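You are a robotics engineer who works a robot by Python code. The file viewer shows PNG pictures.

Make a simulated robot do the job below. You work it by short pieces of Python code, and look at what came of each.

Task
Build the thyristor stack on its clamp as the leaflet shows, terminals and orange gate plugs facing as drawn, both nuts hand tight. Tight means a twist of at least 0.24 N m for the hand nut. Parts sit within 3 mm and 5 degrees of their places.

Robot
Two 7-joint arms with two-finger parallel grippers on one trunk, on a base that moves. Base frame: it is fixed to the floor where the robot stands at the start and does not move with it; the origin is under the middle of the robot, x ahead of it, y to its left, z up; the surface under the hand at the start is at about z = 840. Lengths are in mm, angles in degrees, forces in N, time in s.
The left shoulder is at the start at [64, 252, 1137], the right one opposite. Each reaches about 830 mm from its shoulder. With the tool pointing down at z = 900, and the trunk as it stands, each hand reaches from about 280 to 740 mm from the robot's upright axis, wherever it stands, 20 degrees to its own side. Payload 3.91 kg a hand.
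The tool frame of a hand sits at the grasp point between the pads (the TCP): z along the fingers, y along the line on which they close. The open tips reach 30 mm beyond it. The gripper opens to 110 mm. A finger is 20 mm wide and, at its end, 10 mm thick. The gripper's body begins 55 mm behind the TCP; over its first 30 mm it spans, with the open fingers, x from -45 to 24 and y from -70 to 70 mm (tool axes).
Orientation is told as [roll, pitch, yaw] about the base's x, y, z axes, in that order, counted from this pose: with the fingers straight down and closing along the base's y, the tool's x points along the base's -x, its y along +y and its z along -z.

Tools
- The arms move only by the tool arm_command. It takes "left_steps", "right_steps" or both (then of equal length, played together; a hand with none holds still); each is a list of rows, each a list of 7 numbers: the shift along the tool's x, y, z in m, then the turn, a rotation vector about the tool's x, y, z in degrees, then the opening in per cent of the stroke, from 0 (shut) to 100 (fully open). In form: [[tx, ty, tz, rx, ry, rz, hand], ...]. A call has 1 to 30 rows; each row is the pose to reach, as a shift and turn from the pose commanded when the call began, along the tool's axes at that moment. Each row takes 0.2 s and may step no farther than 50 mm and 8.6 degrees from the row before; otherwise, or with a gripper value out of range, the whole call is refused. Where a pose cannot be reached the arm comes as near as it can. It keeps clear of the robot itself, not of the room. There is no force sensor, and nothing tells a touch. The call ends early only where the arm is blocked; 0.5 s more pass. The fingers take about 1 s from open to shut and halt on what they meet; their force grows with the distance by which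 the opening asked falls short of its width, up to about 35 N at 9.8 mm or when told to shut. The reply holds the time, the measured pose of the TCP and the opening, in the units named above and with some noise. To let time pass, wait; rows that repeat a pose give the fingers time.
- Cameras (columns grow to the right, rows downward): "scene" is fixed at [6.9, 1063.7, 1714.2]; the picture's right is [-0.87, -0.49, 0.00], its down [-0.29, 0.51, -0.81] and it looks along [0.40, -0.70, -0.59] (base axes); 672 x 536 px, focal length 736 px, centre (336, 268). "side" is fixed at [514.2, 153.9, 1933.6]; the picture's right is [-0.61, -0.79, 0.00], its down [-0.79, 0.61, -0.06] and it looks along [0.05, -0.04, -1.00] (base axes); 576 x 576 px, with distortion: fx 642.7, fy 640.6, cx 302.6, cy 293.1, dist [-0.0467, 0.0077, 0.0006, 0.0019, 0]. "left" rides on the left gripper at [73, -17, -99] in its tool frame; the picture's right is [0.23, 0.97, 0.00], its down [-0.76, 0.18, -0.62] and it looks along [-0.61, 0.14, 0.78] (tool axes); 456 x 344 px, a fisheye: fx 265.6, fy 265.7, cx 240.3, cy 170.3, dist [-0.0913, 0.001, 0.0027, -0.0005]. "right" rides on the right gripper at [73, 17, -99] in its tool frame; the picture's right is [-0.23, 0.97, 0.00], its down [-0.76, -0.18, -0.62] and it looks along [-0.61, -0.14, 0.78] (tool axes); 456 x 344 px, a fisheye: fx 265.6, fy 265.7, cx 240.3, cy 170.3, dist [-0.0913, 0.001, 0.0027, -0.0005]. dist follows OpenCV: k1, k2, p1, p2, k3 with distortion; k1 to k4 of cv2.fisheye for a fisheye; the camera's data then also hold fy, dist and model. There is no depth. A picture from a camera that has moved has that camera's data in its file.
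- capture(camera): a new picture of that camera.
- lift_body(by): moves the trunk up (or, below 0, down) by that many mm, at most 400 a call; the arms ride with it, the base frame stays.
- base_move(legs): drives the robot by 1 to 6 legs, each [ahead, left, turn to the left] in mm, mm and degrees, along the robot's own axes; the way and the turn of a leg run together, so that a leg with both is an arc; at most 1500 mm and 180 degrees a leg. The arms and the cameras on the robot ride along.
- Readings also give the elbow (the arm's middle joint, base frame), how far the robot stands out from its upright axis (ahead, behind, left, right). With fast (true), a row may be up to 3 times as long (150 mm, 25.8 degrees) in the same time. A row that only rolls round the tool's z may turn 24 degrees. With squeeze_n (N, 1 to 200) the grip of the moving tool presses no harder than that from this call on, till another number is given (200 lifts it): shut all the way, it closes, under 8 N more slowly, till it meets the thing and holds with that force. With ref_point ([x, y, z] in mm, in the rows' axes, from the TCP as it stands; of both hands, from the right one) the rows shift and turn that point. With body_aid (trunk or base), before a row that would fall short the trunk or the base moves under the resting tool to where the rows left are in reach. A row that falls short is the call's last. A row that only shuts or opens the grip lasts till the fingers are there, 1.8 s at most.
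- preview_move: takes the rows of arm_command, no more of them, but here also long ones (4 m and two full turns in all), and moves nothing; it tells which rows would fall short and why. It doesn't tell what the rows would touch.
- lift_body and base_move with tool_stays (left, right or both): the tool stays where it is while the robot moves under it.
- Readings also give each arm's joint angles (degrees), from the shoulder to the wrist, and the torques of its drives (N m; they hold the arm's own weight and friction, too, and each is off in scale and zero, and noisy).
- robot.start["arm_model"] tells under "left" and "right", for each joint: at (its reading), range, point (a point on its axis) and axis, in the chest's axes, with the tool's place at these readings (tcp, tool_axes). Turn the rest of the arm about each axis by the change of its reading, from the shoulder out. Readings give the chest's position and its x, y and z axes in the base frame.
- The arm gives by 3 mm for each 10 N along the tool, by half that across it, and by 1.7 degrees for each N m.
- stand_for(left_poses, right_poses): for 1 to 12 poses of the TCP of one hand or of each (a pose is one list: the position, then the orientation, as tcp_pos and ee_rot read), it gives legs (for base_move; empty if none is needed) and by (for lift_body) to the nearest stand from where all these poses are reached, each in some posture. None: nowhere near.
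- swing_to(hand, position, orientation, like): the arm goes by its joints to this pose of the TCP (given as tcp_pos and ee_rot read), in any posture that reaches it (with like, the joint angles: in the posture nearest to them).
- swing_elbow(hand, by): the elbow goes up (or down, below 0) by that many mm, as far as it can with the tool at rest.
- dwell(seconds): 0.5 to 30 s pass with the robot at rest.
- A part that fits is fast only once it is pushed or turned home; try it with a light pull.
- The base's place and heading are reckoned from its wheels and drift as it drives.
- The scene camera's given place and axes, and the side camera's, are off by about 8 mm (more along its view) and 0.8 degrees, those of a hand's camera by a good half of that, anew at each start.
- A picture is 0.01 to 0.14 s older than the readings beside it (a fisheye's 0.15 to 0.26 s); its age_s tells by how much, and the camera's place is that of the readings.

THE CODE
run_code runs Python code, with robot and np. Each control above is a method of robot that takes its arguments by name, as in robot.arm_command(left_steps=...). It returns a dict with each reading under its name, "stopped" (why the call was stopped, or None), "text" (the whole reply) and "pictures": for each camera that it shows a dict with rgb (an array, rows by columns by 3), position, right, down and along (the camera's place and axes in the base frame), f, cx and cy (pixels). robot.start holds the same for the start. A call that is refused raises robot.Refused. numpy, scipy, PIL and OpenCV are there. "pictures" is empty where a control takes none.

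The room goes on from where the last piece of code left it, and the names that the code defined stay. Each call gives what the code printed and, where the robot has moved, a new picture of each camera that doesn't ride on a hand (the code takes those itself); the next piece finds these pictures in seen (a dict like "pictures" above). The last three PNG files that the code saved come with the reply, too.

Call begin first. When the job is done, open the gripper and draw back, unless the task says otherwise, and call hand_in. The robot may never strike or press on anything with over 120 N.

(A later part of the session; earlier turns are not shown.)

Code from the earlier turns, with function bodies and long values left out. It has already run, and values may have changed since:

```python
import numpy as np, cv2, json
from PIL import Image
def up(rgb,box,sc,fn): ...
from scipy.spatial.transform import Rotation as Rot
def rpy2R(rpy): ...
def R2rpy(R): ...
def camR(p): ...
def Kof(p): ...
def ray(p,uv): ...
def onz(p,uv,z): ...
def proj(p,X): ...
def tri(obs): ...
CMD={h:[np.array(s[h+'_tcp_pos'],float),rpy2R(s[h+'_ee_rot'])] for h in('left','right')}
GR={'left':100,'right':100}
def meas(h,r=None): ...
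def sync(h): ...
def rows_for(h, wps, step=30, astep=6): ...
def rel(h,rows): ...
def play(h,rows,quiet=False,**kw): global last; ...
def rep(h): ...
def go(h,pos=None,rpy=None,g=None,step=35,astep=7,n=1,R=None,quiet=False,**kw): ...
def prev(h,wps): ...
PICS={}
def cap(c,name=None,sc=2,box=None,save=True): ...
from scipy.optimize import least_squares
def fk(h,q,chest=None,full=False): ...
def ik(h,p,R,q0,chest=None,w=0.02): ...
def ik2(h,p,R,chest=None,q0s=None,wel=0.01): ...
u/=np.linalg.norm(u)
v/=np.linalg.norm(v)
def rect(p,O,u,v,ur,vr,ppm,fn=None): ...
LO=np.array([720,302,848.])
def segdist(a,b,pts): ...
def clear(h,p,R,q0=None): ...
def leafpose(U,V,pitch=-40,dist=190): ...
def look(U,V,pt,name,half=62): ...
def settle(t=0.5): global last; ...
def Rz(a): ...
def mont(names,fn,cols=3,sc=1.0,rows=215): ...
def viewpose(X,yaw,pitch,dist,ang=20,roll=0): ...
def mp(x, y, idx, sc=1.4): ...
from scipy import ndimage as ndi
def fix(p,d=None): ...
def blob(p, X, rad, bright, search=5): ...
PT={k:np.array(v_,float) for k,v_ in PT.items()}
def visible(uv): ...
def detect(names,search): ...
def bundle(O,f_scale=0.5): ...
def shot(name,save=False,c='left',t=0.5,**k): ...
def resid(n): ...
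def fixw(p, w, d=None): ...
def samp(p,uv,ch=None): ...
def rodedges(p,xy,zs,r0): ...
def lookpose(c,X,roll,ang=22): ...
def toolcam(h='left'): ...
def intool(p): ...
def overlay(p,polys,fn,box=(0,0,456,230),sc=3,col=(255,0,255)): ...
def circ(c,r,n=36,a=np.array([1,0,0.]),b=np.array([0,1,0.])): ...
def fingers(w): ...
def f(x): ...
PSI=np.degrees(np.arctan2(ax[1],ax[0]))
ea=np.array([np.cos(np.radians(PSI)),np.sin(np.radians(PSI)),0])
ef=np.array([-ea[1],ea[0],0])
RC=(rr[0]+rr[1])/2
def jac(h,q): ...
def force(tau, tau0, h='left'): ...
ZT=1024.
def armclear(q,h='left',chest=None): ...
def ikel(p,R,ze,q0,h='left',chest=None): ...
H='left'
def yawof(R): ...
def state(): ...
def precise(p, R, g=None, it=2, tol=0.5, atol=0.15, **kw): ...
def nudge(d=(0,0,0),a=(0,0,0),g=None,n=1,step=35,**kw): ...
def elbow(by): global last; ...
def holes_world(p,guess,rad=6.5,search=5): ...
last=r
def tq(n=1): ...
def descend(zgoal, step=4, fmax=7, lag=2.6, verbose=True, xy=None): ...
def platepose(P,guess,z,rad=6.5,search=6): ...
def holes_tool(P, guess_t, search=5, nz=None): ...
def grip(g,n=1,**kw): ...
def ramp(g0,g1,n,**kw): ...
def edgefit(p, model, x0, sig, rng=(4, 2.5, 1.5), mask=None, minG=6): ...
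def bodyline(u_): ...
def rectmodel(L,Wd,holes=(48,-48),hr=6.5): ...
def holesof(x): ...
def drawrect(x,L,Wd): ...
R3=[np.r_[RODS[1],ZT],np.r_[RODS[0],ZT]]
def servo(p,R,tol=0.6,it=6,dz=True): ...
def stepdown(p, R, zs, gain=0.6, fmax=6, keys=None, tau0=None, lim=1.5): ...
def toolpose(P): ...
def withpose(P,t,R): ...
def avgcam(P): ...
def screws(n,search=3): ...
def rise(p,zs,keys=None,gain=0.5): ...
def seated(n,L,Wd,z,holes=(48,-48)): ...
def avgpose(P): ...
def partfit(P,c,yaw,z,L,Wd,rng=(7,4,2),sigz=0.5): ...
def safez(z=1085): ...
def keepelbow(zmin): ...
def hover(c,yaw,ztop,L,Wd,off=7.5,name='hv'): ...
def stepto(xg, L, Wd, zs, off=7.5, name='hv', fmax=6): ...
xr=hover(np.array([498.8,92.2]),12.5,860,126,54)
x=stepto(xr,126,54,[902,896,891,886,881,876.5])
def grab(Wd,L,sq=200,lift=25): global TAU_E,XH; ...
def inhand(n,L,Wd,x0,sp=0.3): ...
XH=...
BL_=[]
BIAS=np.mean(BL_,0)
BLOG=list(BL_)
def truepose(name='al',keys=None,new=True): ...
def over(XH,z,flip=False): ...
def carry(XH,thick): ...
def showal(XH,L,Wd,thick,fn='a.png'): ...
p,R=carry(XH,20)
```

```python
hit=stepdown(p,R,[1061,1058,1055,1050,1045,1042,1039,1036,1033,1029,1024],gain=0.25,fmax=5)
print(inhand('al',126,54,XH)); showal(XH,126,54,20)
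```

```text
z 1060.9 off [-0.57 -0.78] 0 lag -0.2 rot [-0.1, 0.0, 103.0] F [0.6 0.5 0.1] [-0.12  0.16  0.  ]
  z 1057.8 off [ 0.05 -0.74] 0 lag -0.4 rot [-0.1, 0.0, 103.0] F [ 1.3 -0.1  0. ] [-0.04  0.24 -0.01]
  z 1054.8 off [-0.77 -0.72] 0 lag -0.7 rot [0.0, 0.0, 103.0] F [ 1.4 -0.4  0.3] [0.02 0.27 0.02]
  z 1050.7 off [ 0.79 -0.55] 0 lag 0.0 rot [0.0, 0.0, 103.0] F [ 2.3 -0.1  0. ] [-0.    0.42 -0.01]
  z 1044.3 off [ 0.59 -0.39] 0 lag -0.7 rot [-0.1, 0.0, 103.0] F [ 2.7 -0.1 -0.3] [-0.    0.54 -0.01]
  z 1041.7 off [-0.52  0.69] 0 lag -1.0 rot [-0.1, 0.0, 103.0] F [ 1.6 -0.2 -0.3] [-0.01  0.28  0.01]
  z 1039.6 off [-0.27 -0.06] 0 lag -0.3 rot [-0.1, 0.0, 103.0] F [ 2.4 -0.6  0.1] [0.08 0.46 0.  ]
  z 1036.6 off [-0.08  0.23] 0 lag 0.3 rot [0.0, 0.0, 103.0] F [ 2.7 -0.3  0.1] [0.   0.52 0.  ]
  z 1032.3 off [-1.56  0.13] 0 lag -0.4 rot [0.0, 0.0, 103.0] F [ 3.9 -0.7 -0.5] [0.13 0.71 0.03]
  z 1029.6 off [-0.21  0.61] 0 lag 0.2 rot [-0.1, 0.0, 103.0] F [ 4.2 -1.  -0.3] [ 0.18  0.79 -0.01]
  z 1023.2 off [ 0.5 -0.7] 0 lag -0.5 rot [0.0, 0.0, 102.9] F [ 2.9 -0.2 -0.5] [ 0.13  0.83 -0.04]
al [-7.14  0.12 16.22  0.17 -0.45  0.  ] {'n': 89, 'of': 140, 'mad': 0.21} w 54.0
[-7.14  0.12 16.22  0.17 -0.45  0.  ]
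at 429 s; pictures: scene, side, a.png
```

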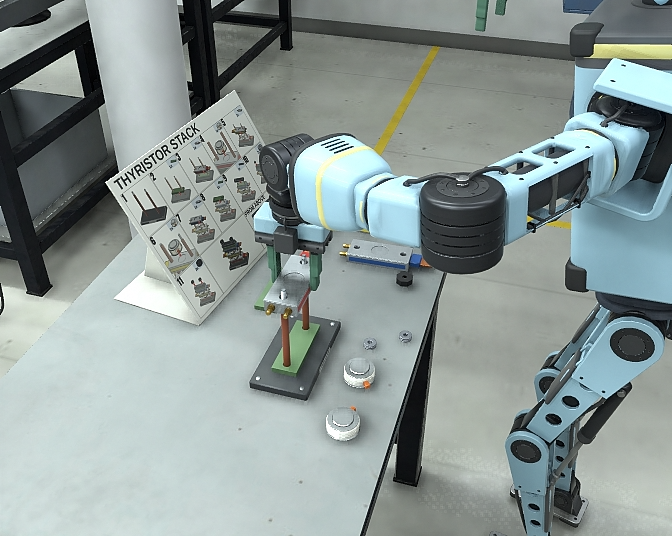

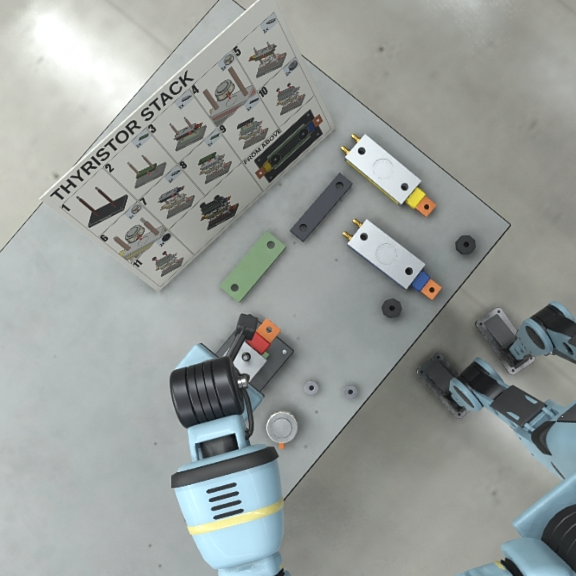

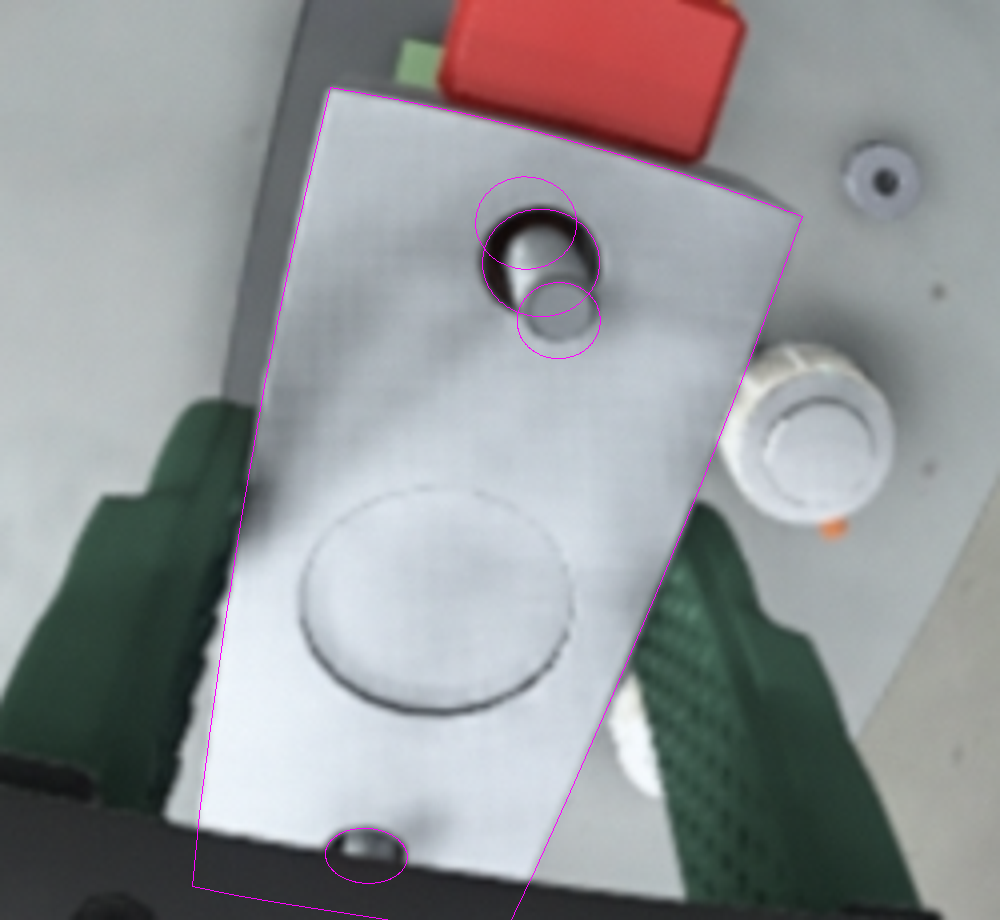

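```python
def seat(p,R,zseat,fmax=4):
    zs=[z for z in np.arange(meas(H)[0][2]-9,zseat+8,-9)]+[zseat+6,zseat+3.5]
    if stepdown(p,R,zs,gain=0.25,fmax=6): return False
    hit=stepdown(p,R,list(zseat+np.array([2,0.5,-1,-2,-3,-4])),gain=0.2,fmax=fmax,tau0=tq(2))
    z=truepose(new=False)[0][2]; print('stopped at',z,'expected',zseat); return hit and abs(z-zseat)<2.5
ok=seat(p,R,902.1); state()
up(cap('scene')['rgb'],(220,220,380,410),5,'b.png')
```

```text
z 1014.0 off [-0.58 -1.47] 0 lag -0.1 rot [0.0, 0.0, 103.0] F [ 1.6 -0.4  0.3] [ 0.06 -0.03  0.05]
  z 1004.7 off [ 0.28 -0.14] 0 lag -0.0 rot [-0.1, 0.0, 103.0] F [ 3.7 -1.5  0.2] [0.12 0.38 0.04]
  z 995.2 off [-0.47  0.46] 0 lag -0.4 rot [-0.1, 0.0, 103.0] F [ 4.3 -1.4 -0.3] [0.15 0.49 0.05]
  z 986.9 off [-1.04  0.9 ] 0 lag -0.2 rot [-0.1, 0.0, 103.0] F [ 4.9 -1.2  0.1] [0.09 0.58 0.06]
  z 977.4 off [-0.02 -0.15] 0 lag -0.4 rot [-0.1, 0.0, 103.0] F [ 5.4 -2.  -0.9] [0.25 0.67 0.08]
  z 969.0 off [ 0.04 -0.67] 0 lag -0.0 rot [-0.1, 0.0, 103.0] F [ 5.  -2.1 -0.5] [0.28 0.62 0.05]
  z 959.4 off [0.24 0.41] 0 lag -0.2 rot [-0.1, 0.0, 103.0] F [ 6.1 -1.6 -1. ] [0.18 0.81 0.07]
  z 949.9 off [-0.38  0.57] 0 lag -0.9 rot [0.0, 0.0, 103.0] F [ 6.8 -2.3 -1.1] [0.32 0.95 0.04]
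  z 943.2 off [0.8  0.03] 1 lag 0.7 rot [-0.1, 0.0, 103.0] F [ 7.8 -2.2 -2.1] [0.28 1.13 0.05]
  z 932.8 off [0.94 0.36] 1 lag 0.2 rot [0.0, 0.0, 102.9] F [ 6.8 -2.1 -1.4] [0.21 1.05 0.  ]
  z 923.4 off [0.72 0.2 ] 1 lag 0.0 rot [0.0, 0.0, 103.0] F [ 7.7 -2.1 -1.8] [0.36 1.14 0.05]
  z 913.3 off [-0.11  0.17] 1 lag -1.3 rot [-0.1, 0.0, 103.0] F [ 9.7 -2.7 -2.8] [0.39 1.51 0.05]
  z 909.8 off [-0.25 -0.09] 1 lag 0.4 rot [-0.1, -0.1, 102.9] F [ 9.6  0.6 -0.9] [ 0.42  1.35 -0.01]
  z 905.4 off [0.19 0.13] 1 lag 0.2 rot [-0.1, 0.0, 103.0] F [10.4 -2.8 -2.7] [0.37 1.58 0.02]
  z 903.7 off [0.16 0.62] 1 lag -0.4 rot [-0.1, 0.0, 103.0] F [-0.3  0.3 -0.2] [-0.1  -0.09 -0.02]
  z 903.6 off [-0.26  0.26] 1 lag 0.6 rot [-0.3, 0.2, 103.1] F [2.1 0.4 2. ] [-0.12  0.19  0.03]
  z 903.5 off [-0.32  0.24] 1 lag 3.1 rot [-0.3, 0.2, 103.1] F [-0.4  1.3  8. ] [-0.32  0.06 -0.06]
CONTACT
stopped at 903.5363705019797 expected 902.1
clr 33 elbow [250.8, 359.1, 1225.8] chest z 1254.9
at 460 s; pictures: scene, side, b.png
```

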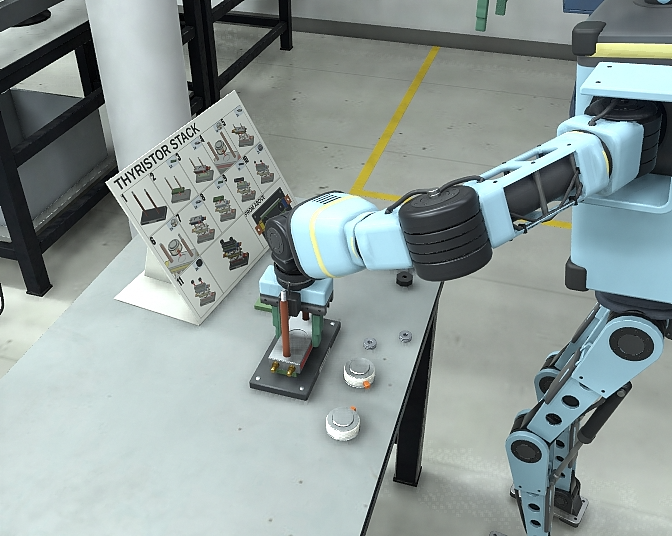

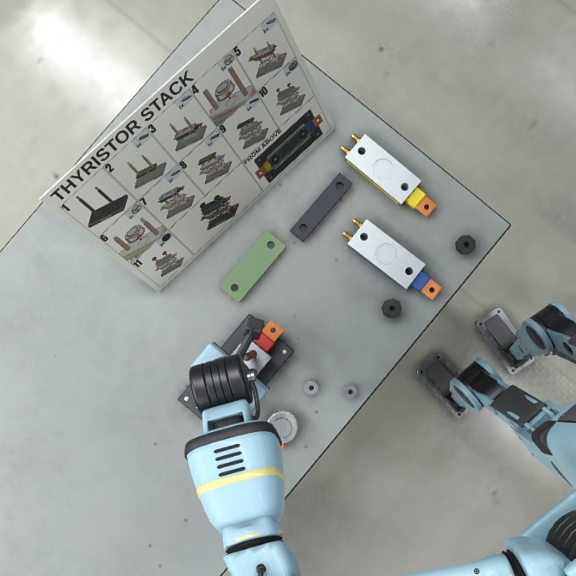

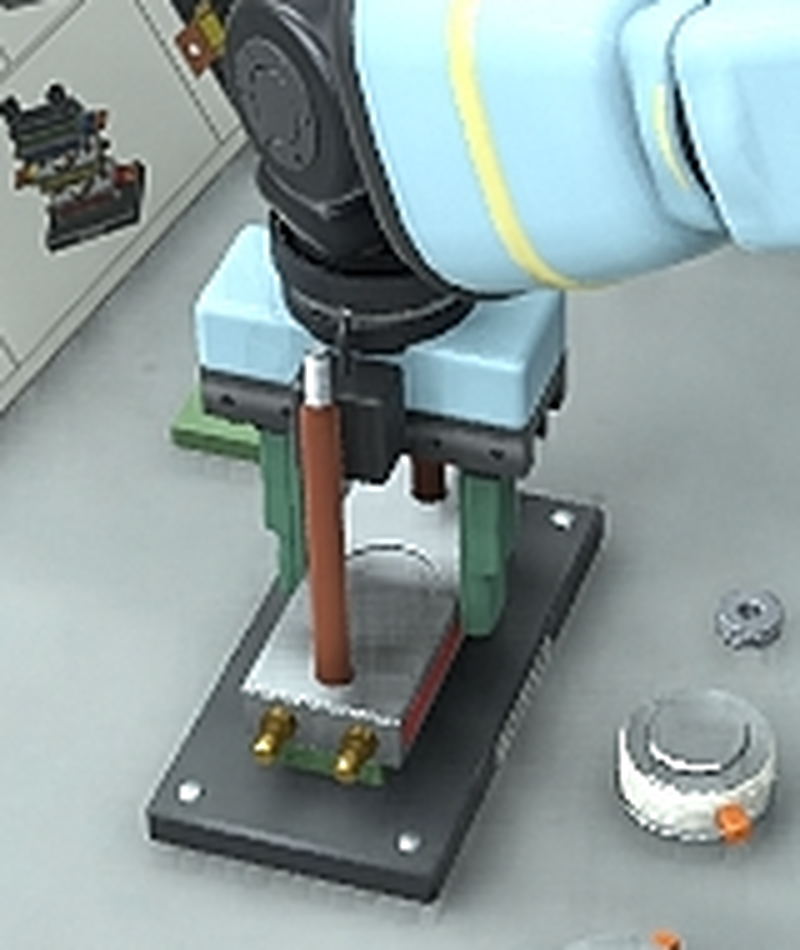

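```python
def release(p,Wd,up_=2,ztop=1065):
    nudge((0,0,up_)); ramp((Wd-3)/1.1,(Wd+11)/1.1,5); z=meas(H)[0][2]
    zs=[a for a in (z+6,z+18,z+40,z+70,z+110) if a<ztop-10]+[ztop]
    return rise(p,zs)
release(p,54)
go(H,[523,254,1085],[0,0,PSI],g=100); P=shot('chk',save=False); x=seated('chk',126,54,886)
t,Rm,k=truepose('chk',new=False); f_=withpose(P,t,Rm); _=rect(f_,np.r_[RC,886],-ea,-ef,(-110,110),(-60,60),5,'a.png')
go(H,[500,285,1085],[0,0,PSI-90]); P=shot('chk2'); x=seated('chk2',126,54,886)
t,Rm,k=truepose('chk2',new=False); f_=withpose(P,t,Rm); _=rect(f_,np.r_[RC,886],-ea,-ef,(-110,110),(-60,60),5,'b.png')
```

```text
width 64.8 [519.5 284.3 900.3] [-0.1, 0.0, 102.9]
  z 907.7 off [ 0.01 -0.01] 1 F [-1.7  0.3  0.7]
  z 918.1 off [-0.31 -0.56] 2 F [-2.3  0.3  0.6]
  z 940.8 off [0.7  0.07] 2 F [-3.   1.   0.5]
  z 969.1 off [-0.36 -0.55] 2 F [-5.7  1.2  0.3]
  z 1009.7 off [0.09 0.88] 2 F [-9.   1.7  0.4]
  z 1064.9 off [ 0.24 -0.08] 3 F [-11.4   2.1  -1. ]
left t 477.2 pos [ 522.8  250.6 1082.7] rot [-0.1, 0.0, 102.9] w 109.8 err [-0.2 -3.4 -2.3] aerr [ 0.02 -0.1   0.13] q [110.8, 74.3, -99.6, 102.4, -87.0, 90.4, -49.4]
centre off [ 0.11 -0.75] z 888.3010827390782 yaw off 0.1714473675660031 {'n': 82, 'of': 84, 'mad': 0.1} 4
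left t 480.7 pos [ 501.   283.2 1083.2] rot [-0.2, 0.1, 12.5] w 109.8 err [ 1.  -1.8 -1.8] aerr [-0.22  0.05 -0.27] q [106.7, 79.5, -95.4, 102.8, -88.1, 91.9, -144.3]
centre off [-0.37 -0.41] z 887.3308584990926 yaw off 0.2653253552891357 {'n': 76, 'of': 84, 'mad': 0.1} 3
at 481 s; pictures: scene, side, a.png, b.png
```

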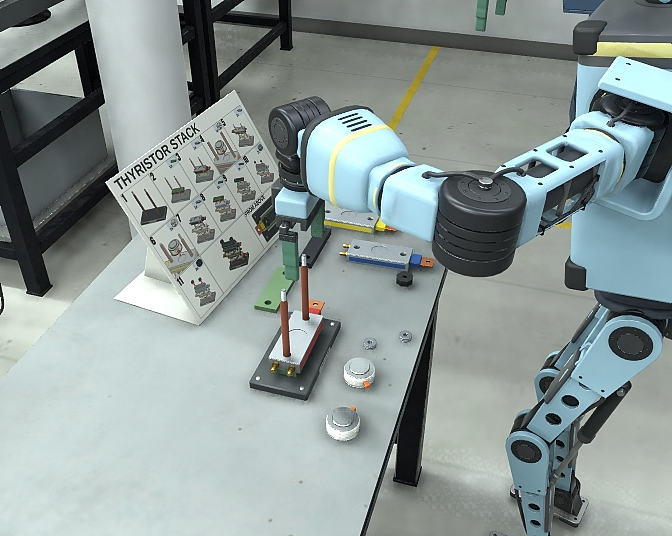

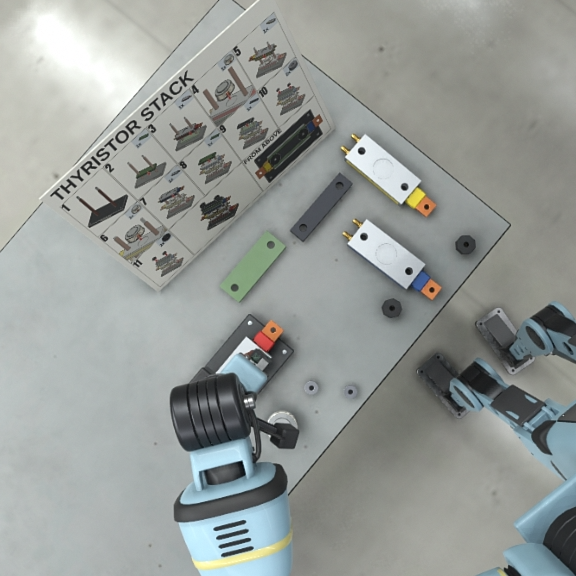

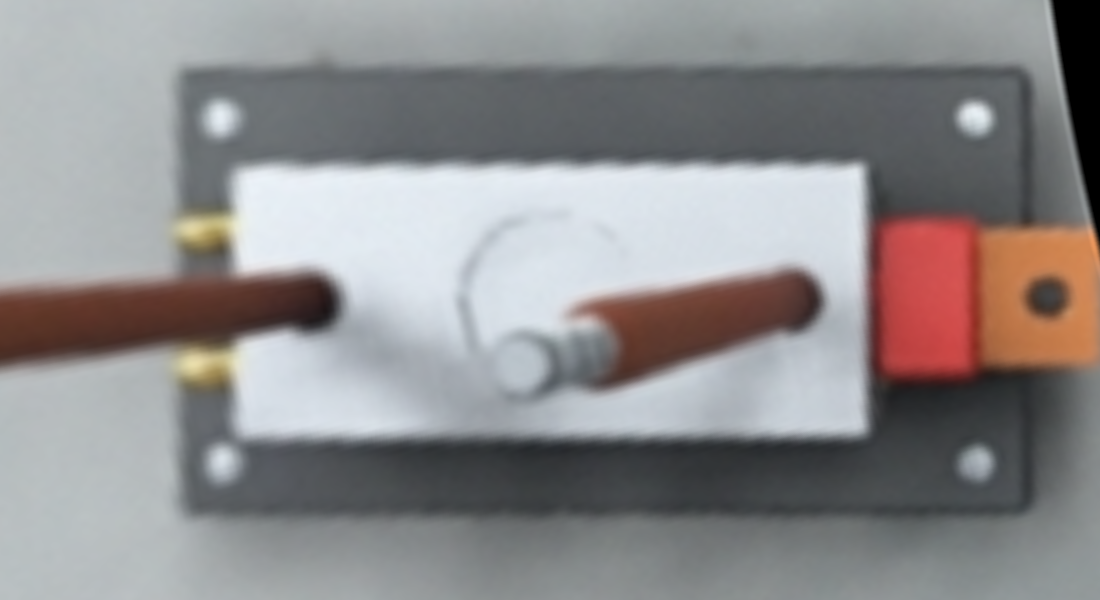

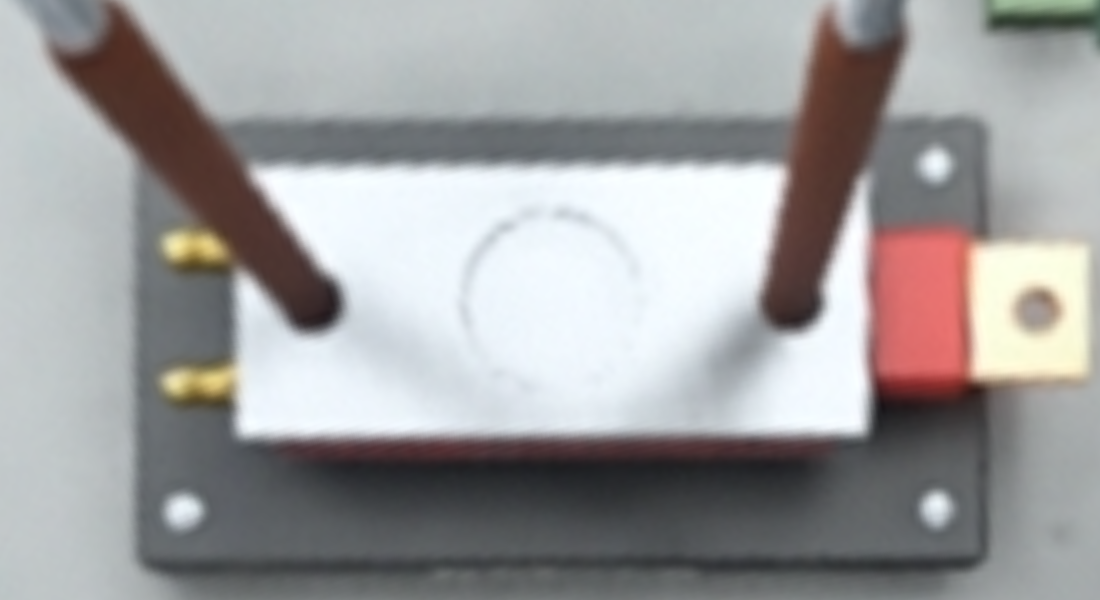

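```python
a1=rect(fix(PICS['p4']),LO,u,v,(255,335),(195,265),12); a2=rect(fix(PICS['p6']),LO,u,v,(5,85),(105,175),12)
Image.fromarray(np.hstack([a1,a2])).resize((1600,700),Image.LANCZOS).save('a.png')
go(H,[380,275,1085],[0,0,5],quiet=True); go(H,[380,275,950],quiet=True); state(); shot('th1a')
go(H,[390,330,950],[0,0,60],quiet=True); shot('th1b'); state()
go(H,[380,365,950],[0,0,95],quiet=True); shot('th2a'); state()
go(H,[350,390,950],[0,0,30],quiet=True); shot('th2b')
mont(['th1a','th1b','th2a','th2b'],'b.png',2,1.6)
```

```text
clr 133 elbow [113.4, 387.3, 1243.9] chest z 1252.1
clr 116 elbow [105.1, 389.9, 1244.0] chest z 1252.0
clr 126 elbow [91.2, 385.7, 1243.5] chest z 1249.8
at 492 s; pictures: scene, side, a.png, b.png
```

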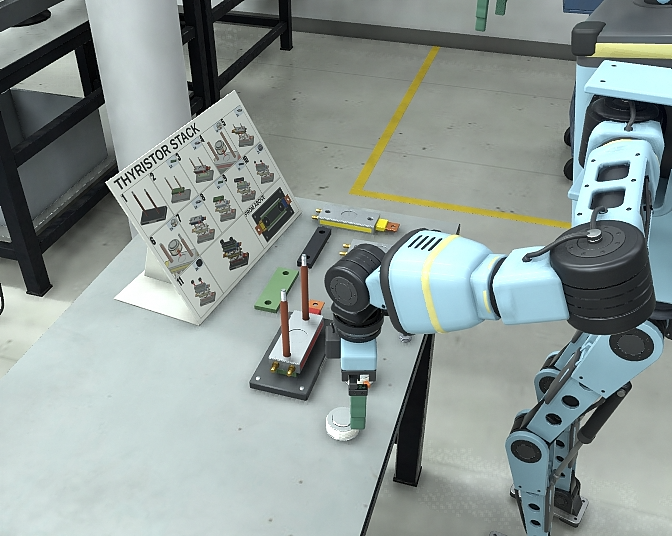

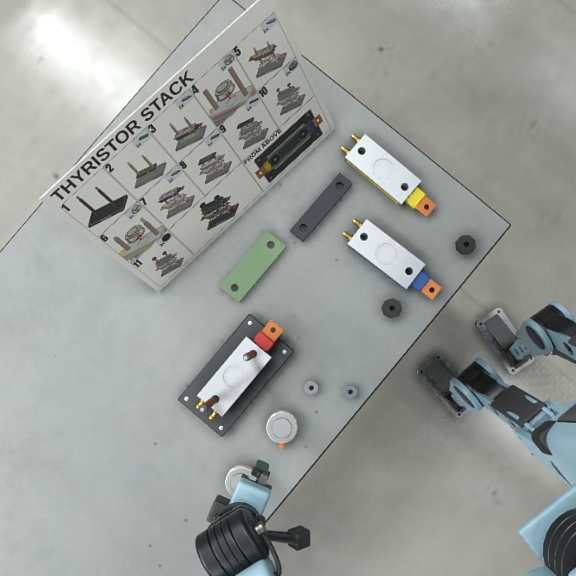

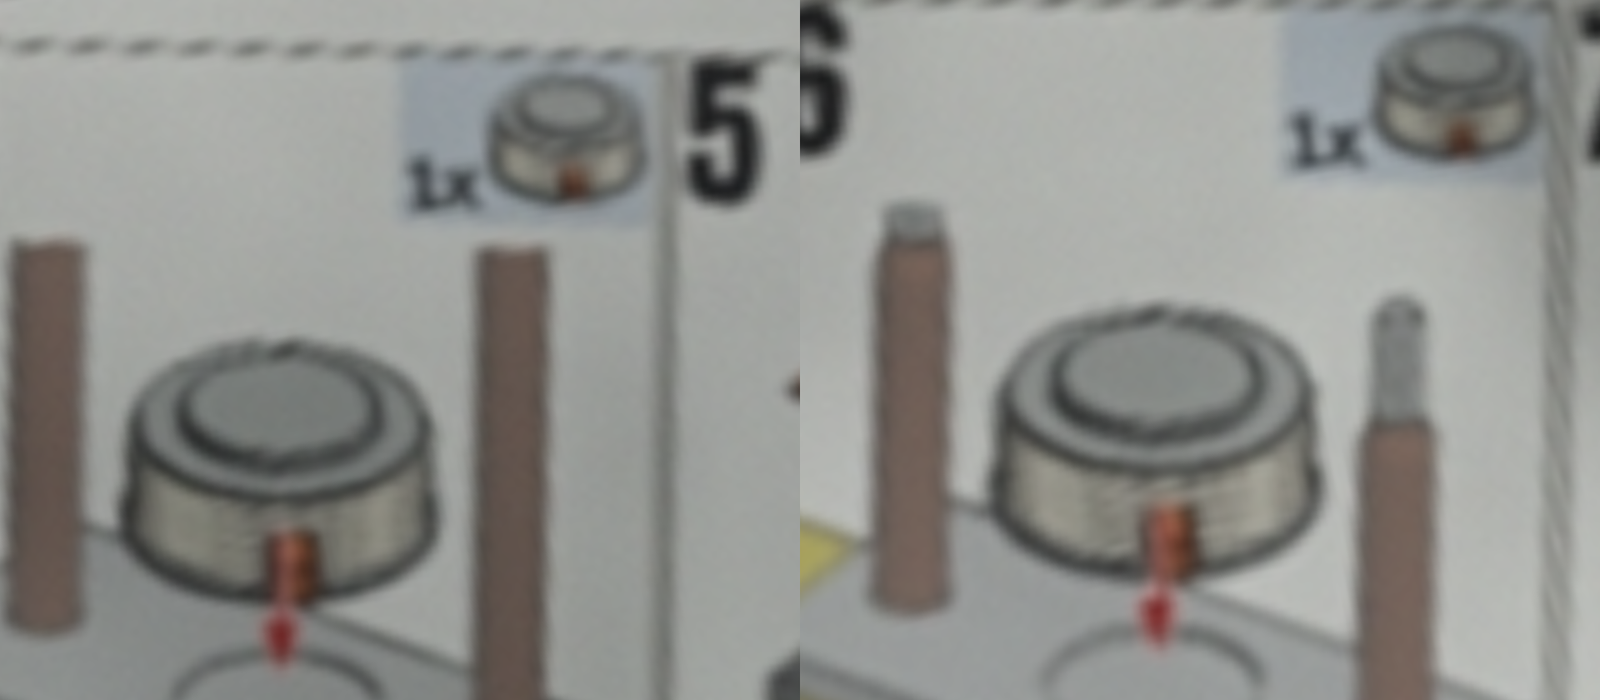

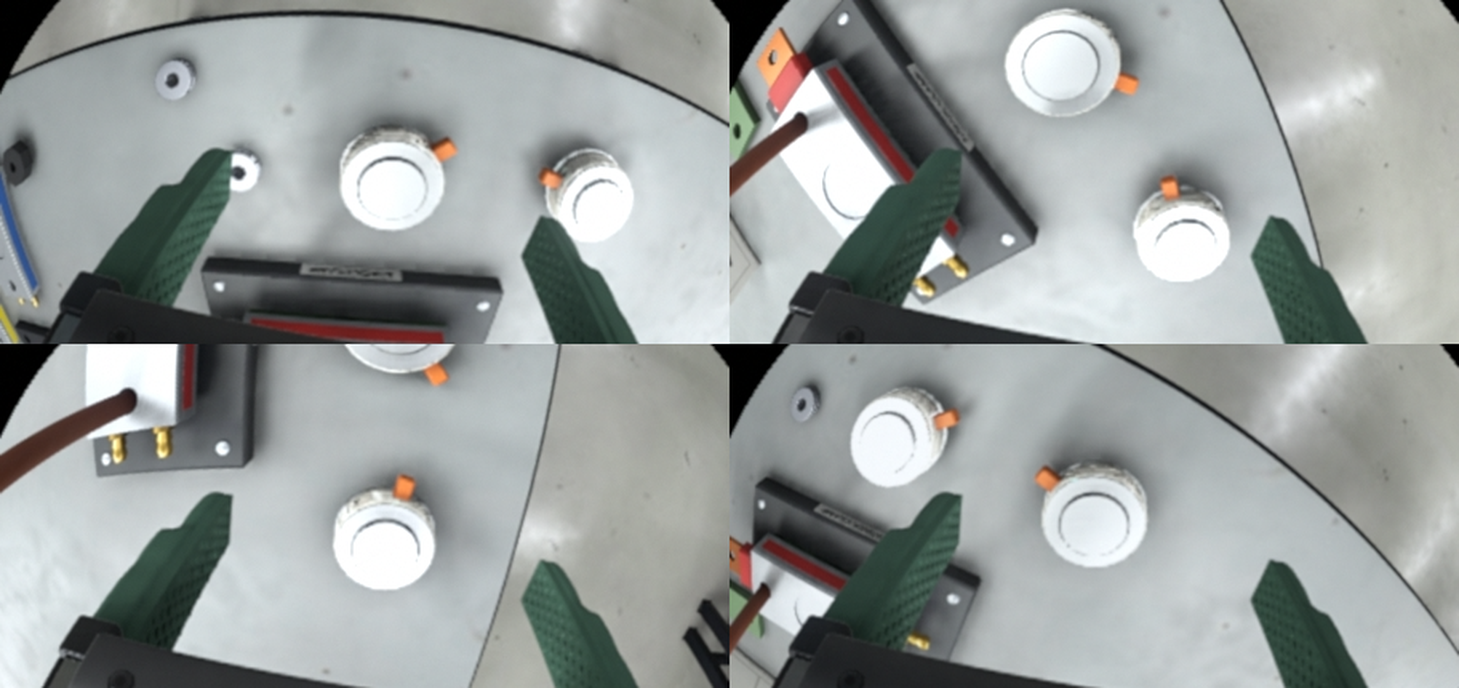

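```python
TH=[avgcam(PICS[n]) for n in('th1a','th1b','th2a','th2b')]
def m2(x,y,i): return mp(x,y,i,1.6)
c1,e=tri([(TH[0],m2(392,187,0)),(TH[1],m2(1059,65,1)),(TH[3],m2(887,444,3))]); print(c1,e)
c2,e=tri([(TH[0],m2(597,208,0)),(TH[1],m2(1183,247,1)),(TH[2],m2(385,550,2)),(TH[3],m2(1094,523,3))]); print(c2,e)
def plugpx(p,guess,r=14):
    im=np.asarray(p['rgb']).astype(float); yy,xx=np.mgrid[:im.shape[0],:im.shape[1]]
    w=np.clip(((im[...,0]-im[...,2])/(im.sum(2)+30)-0.12)/0.1,0,1)*(np.hypot(xx-guess[0],yy-guess[1])<r)
    return np.array([(w*xx).sum(),(w*yy).sum()])/w.sum(),w
p1,e=tri([(TH[i],plugpx(TH[i],m2(x,y,i))[0]) for i,x,y in[(0,445,150),(1,1127,84),(2,436,374),(3,947,419)]]); print(p1,e)
p2_,e=tri([(TH[i],plugpx(TH[i],m2(x,y,i))[0]) for i,x,y in[(0,549,178),(1,1170,187),(2,404,487),(3,1047,478)]]); print(p2_,e)
for c,pl in((c1,p1),(c2,p2_)): d=pl-c; print(np.degrees(np.arctan2(d[1],d[0])),np.hypot(*d[:2]))
ex=np.array([1,0,0.]);ey=np.array([0,1,0.])
A=[rect(TH[1],np.r_[c1[:2],866],ex,ey,(-40,40),(-40,40),7),rect(TH[1],np.r_[c1[:2],853],ex,ey,(-40,40),(-40,40),7)]
B=[rect(TH[2],np.r_[c2[:2],866],ex,ey,(-40,40),(-40,40),7),rect(TH[2],np.r_[c2[:2],853],ex,ey,(-40,40),(-40,40),7)]
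Image.fromarray(np.vstack([np.hstack(A),np.hstack(B)])).save('a.png')
up(cap('scene')['rgb'],(320,350,390,450),10,'b.png')
```

```text
[401.54 283.04 861.61] [array([-0.3,  0.9]), array([ 0.3, -0.2]), array([ 0.5, -0.5])]
[370.37 393.41 862.9 ] [array([ 0.7, -0.5]), array([ 1.1, -0.3]), array([-0.4, -1.5]), array([-0.4,  1.7])]
[376.38 302.27 852.5 ] [array([0.8, 0.2]), array([ 0.1, -0.4]), array([ 0.1, -0.9]), array([0.3, 0.2])]
[370.16 362.91 851.44] [array([0.1, 0.4]), array([0.2, 0. ]), array([ 0.3, -0.9]), array([0.5, 0.3])]
142.60861854487462 31.66662465431257
-90.40026431516546 30.509385428291893
at 492 s; pictures: a.png, b.png
```

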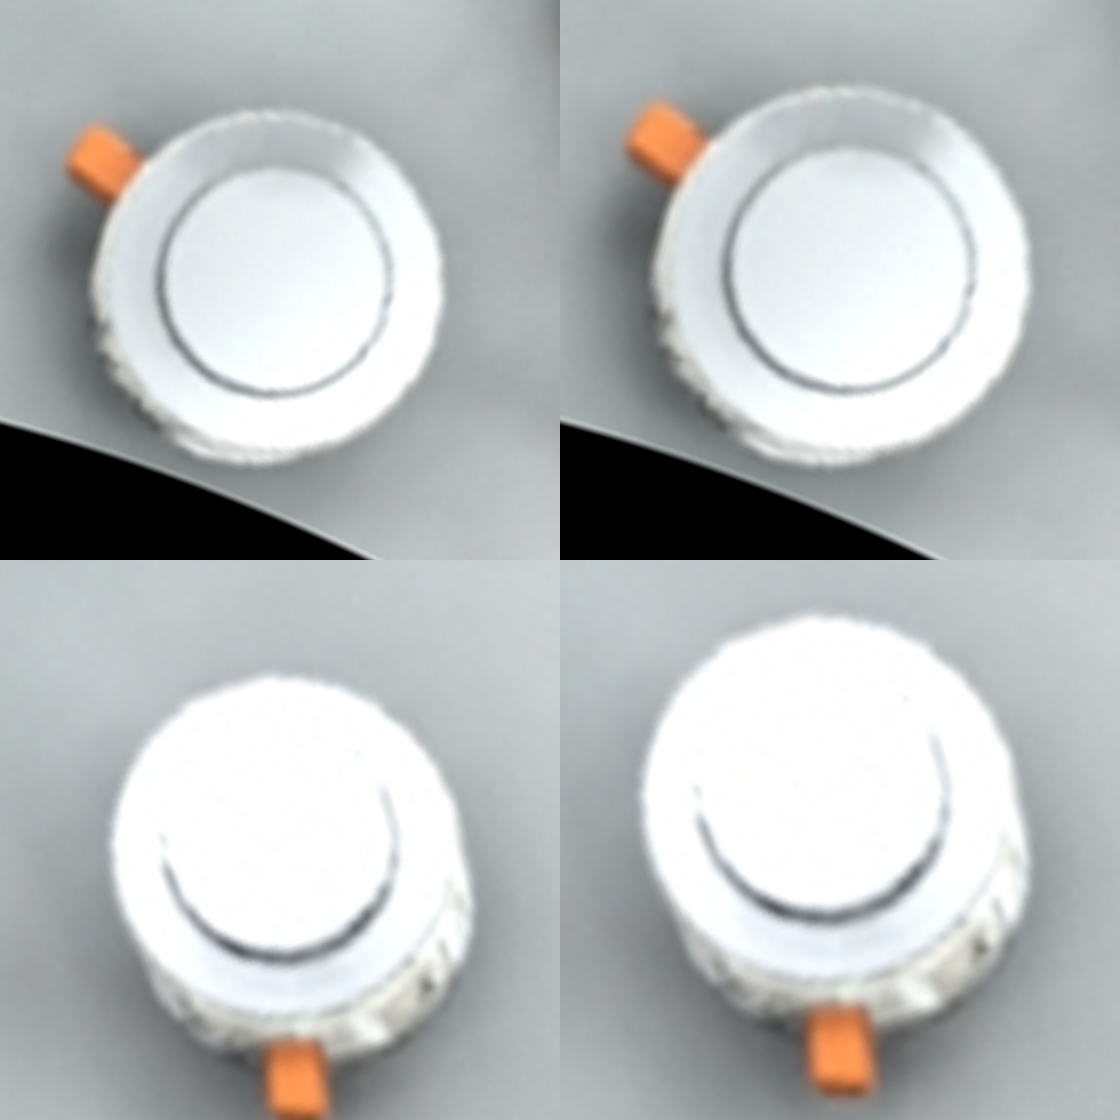

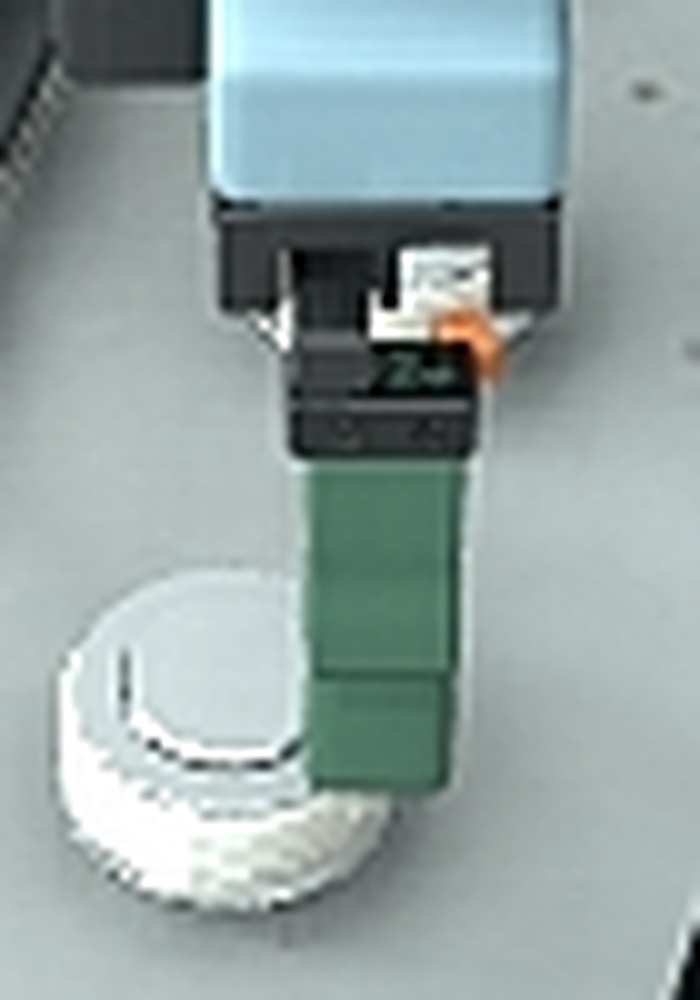

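```python
def ringfit(p,c0,z,r0=17,rng=(5,2.5),rs=0.3):
    # fit the dark line round the pole face
    x=np.array([c0[0],c0[1],r0],float); im=ndi.gaussian_filter(np.asarray(p['rgb']).astype(float).mean(2),0.5)
    ang=np.linspace(0,2*np.pi,72,endpoint=False); D=np.c_[np.cos(ang),np.sin(ang),0*ang]
    for R_ in rng:
        rr=np.arange(-R_-2,R_+2.01,0.1); X=np.r_[x[:2],z]+(x[2]+rr)[None,:,None]*D[:,None]
        uv=proj(p,X.reshape(-1,3)).reshape(72,-1,2); g=ndi.map_coordinates(im,[uv[...,1],uv[...,0]],order=3,mode='nearest')
        k=17; dk=np.minimum(np.roll(g,k,1),np.roll(g,-k,1))-g; dk[:,np.abs(rr)>R_]=-99
        i=dk.argmax(1); ok=dk.max(1)>6; E=X[np.arange(72),i,:2]
        o=least_squares(lambda y:np.r_[(np.linalg.norm(E-y[:2],axis=1)-y[2])[ok]/0.2,(y[2]-r0)/rs],x,loss='cauchy'); x=o.x
    return x,int(ok.sum()),round(float(np.median(np.abs(o.fun[:-1]))*0.2),2)
for i,c in((0,c1),(1,c1),(3,c1),(0,c2),(1,c2),(2,c2),(3,c2)):
    for z in(864.5,):
        cc=onz(TH[i],proj(TH[i],c),z); print(i,z,ringfit(TH[i],cc,z,rs=3))
yawp=142.6-168
print(ik(H,np.r_[c1[:2],877],rpy2R([0,0,yawp]),last['left_joint angles']))
print(last['left_joint angles'])
```

```text
0 864.5 (array([400.64, 282.94,  16.7 ]), 65, 0.07)
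1 864.5 (array([400.89, 283.33,  16.56]), 67, 0.09)
3 864.5 (array([400.6 , 282.8 ,  16.55]), 46, 0.1)
0 864.5 (array([369.16, 392.53,  16.36]), 35, 0.1)
1 864.5 (array([370.01, 392.54,  16.3 ]), 34, 0.1)
2 864.5 (array([370.02, 393.75,  16.58]), 43, 0.06)
3 864.5 (array([369.48, 392.82,  16.6 ]), 66, 0.1)
(array([ 116.38,   84.24, -144.  ,  113.68, -107.84,   56.39, -169.  ]), np.float64(9.608918331000648))
[96.3, 104.7, -107.8, 108.8, -96.2, 70.3, -145.1]
at 492 s; pictures: none, as the robot has not moved
```

```python
ZP=864.5
def plugang(P_,c,zc,guess,up_=None):
    # heading of the plug from the centre c; zc = height of the plug's middle; model-based on the orange silhouette
    im=np.asarray(P_['rgb']).astype(float); g=proj(P_,np.r_[c[:2],zc]+31*Rz(guess)[:,0]); uv,w=plugpx(P_,g,r=22)
    X=onz(P_,uv,zc); d=X[:2]-c[:2]; return np.degrees(np.arctan2(d[1],d[0])),np.hypot(*d),w.sum()
def thyview(name,c,pa):
    P=shot(name); f_=avgcam(P); x,n,mad=ringfit(f_,c,ZP,16.6); a=plugang(f_,x,852,pa); t,Rm=avgpose(P)
    print('  z',round(t[2],1),'centre',x,n,mad,'in tool',((np.r_[x[:2],ZP]-t)@Rm),'plug',np.round(a,1)); return x,a[0],t,Rm,n
def thyapproach(c,pa,rel_,ztcp=877):
    yaw=pa+180+rel_   # plug is rel_ degrees from +x toward +y of the tool
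    go(H,[c[0],c[1],950],[0,0,yaw],g=62,quiet=True,step=25); x,a,t,Rm,n=thyview('hv',c,pa)
    go(H,[x[0],x[1],915],quiet=True,step=20); x,a,t,Rm,n=thyview('hv',x,a); x0=x.copy(); tau0=tq()
    for z in (905,899,894,888,882,ztcp):
        e=x[:2]-t[:2]; da=np.degrees(Rot.from_matrix(rpy2R([0,0,yaw])@Rm.T).as_rotvec()); da[np.abs(da)<0.15]=0
        r=nudge(np.r_[np.clip(0.6*e,-2,2),z-t[2]],0.5*da,n=2); F=force(tq(),tau0); x,a,t,Rm,n=thyview('hv',x,a)
        if r['stopped'] or F[2]>6 or n<20 or np.linalg.norm(x[:2]-x0[:2])>4: print('CHECK',F); break
    overlay(avgcam(PICS['hv']),[circ(np.r_[x[:2],ZP],x[2]),circ(np.r_[x[:2],863],25)],'a.png',(120,0,380,230),4); return x,a
x,a=thyapproach([369.7,392.9],269.6,12); state()
```

```text
z 948.5 centre [370.16 393.    16.62] 72 0.1 in tool [-2.05 -0.69 84.02] plug [-89.5  30.3 160.1]
  z 915.1 centre [369.84 393.53  16.74] 64 0.1 in tool [-2.82 -1.42 50.55] plug [-89.2  30.4 242.2]
  z 904.2 centre [370.02 393.    16.7 ] 68 0.11 in tool [-0.47 -0.   39.71] plug [-89.4  30.3 280.3]
  z 898.6 centre [370.19 392.58  16.66] 54 0.14 in tool [ 0.07  0.98 34.11] plug [-89.5  30.2 305.2]
  z 894.0 centre [370.13 393.27  16.69] 70 0.12 in tool [-1.3   0.17 29.55] plug [-89.4  30.4 321.2]
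  z 888.0 centre [370.4  392.25  16.66] 51 0.11 in tool [-0.7  -0.87 23.53] plug [-89.5  30.2 352.2]
  z 881.9 centre [369.71 392.79  16.68] 56 0.11 in tool [ 0.1   0.44 17.43] plug [-89.4  30.2 384.9]
  z 876.7 centre [369.57 392.51  16.65] 50 0.13 in tool [ 0.18  0.45 12.2 ] plug [-89.6  30.2 416.4]
clr 106 elbow [110.9, 385.8, 1239.5] chest z 1255.9
at 507 s; pictures: scene, side, a.png
```

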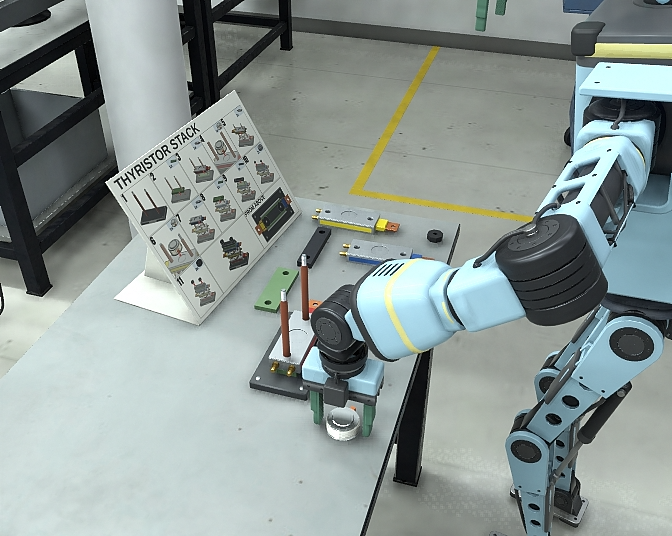

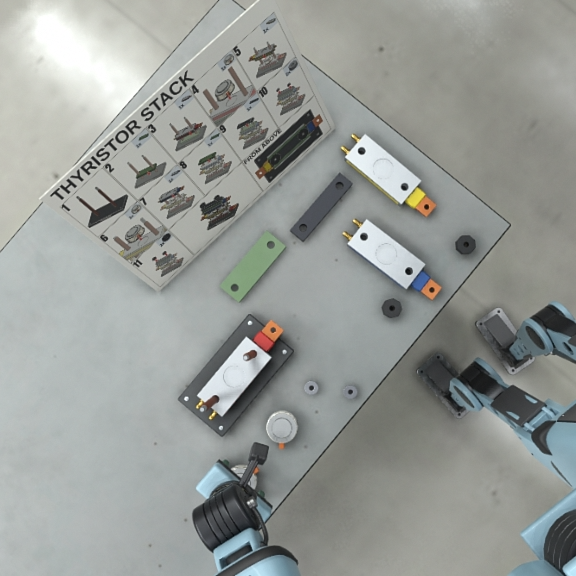

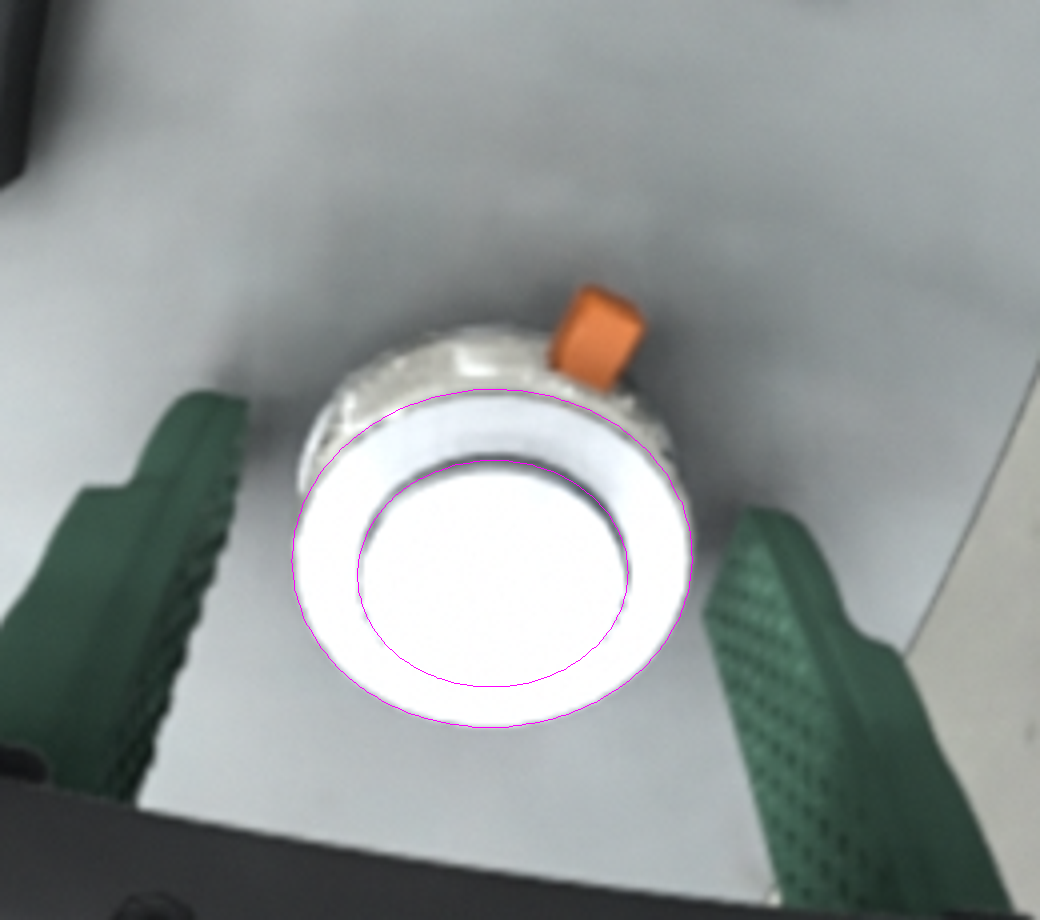

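```python
def thyhand(n,zt,x0=(0,0),pa=12):
    p=intool(PICS[n]); x,k,mad=ringfit(p,x0,zt,16.65); a=plugang(p,x,zt+12.5,pa); print(n,x,k,mad,'plug',np.round(a,2),'w',PICS[n]['rd']['left_grip_width']); return np.r_[x[:2],zt],a[0]
zt=avgpose(PICS['hv'])[0][2]-ZP
thyhand('hv',zt)
grab(50,50,sq=25); thyhand('held0',zt); TC,PA=thyhand('held',zt)
overlay(intool(PICS['held']),[circ(TC,16.65),circ(TC+[0,0,1.5],25)],'a.png',(120,0,380,230),4)
```

```text
hv [ 0.19  0.46 16.66] 49 0.1 plug [ 11.26  30.15 416.43] w 67.8
width 50.8 [370.3 393.8 876.4] [0.0, 0.0, 101.7]
width 50.8 [370.3 393.8 876.4] [0.0, 0.0, 101.7]
held0 [ 0.37  0.02 16.59] 46 0.1 plug [ 11.68  30.04 417.31] w 50.8
held [ 0.17  0.05 16.73] 57 0.19 plug [ 11.45  30.21 409.54] w 50.8
at 512 s; pictures: scene, side, a.png
```

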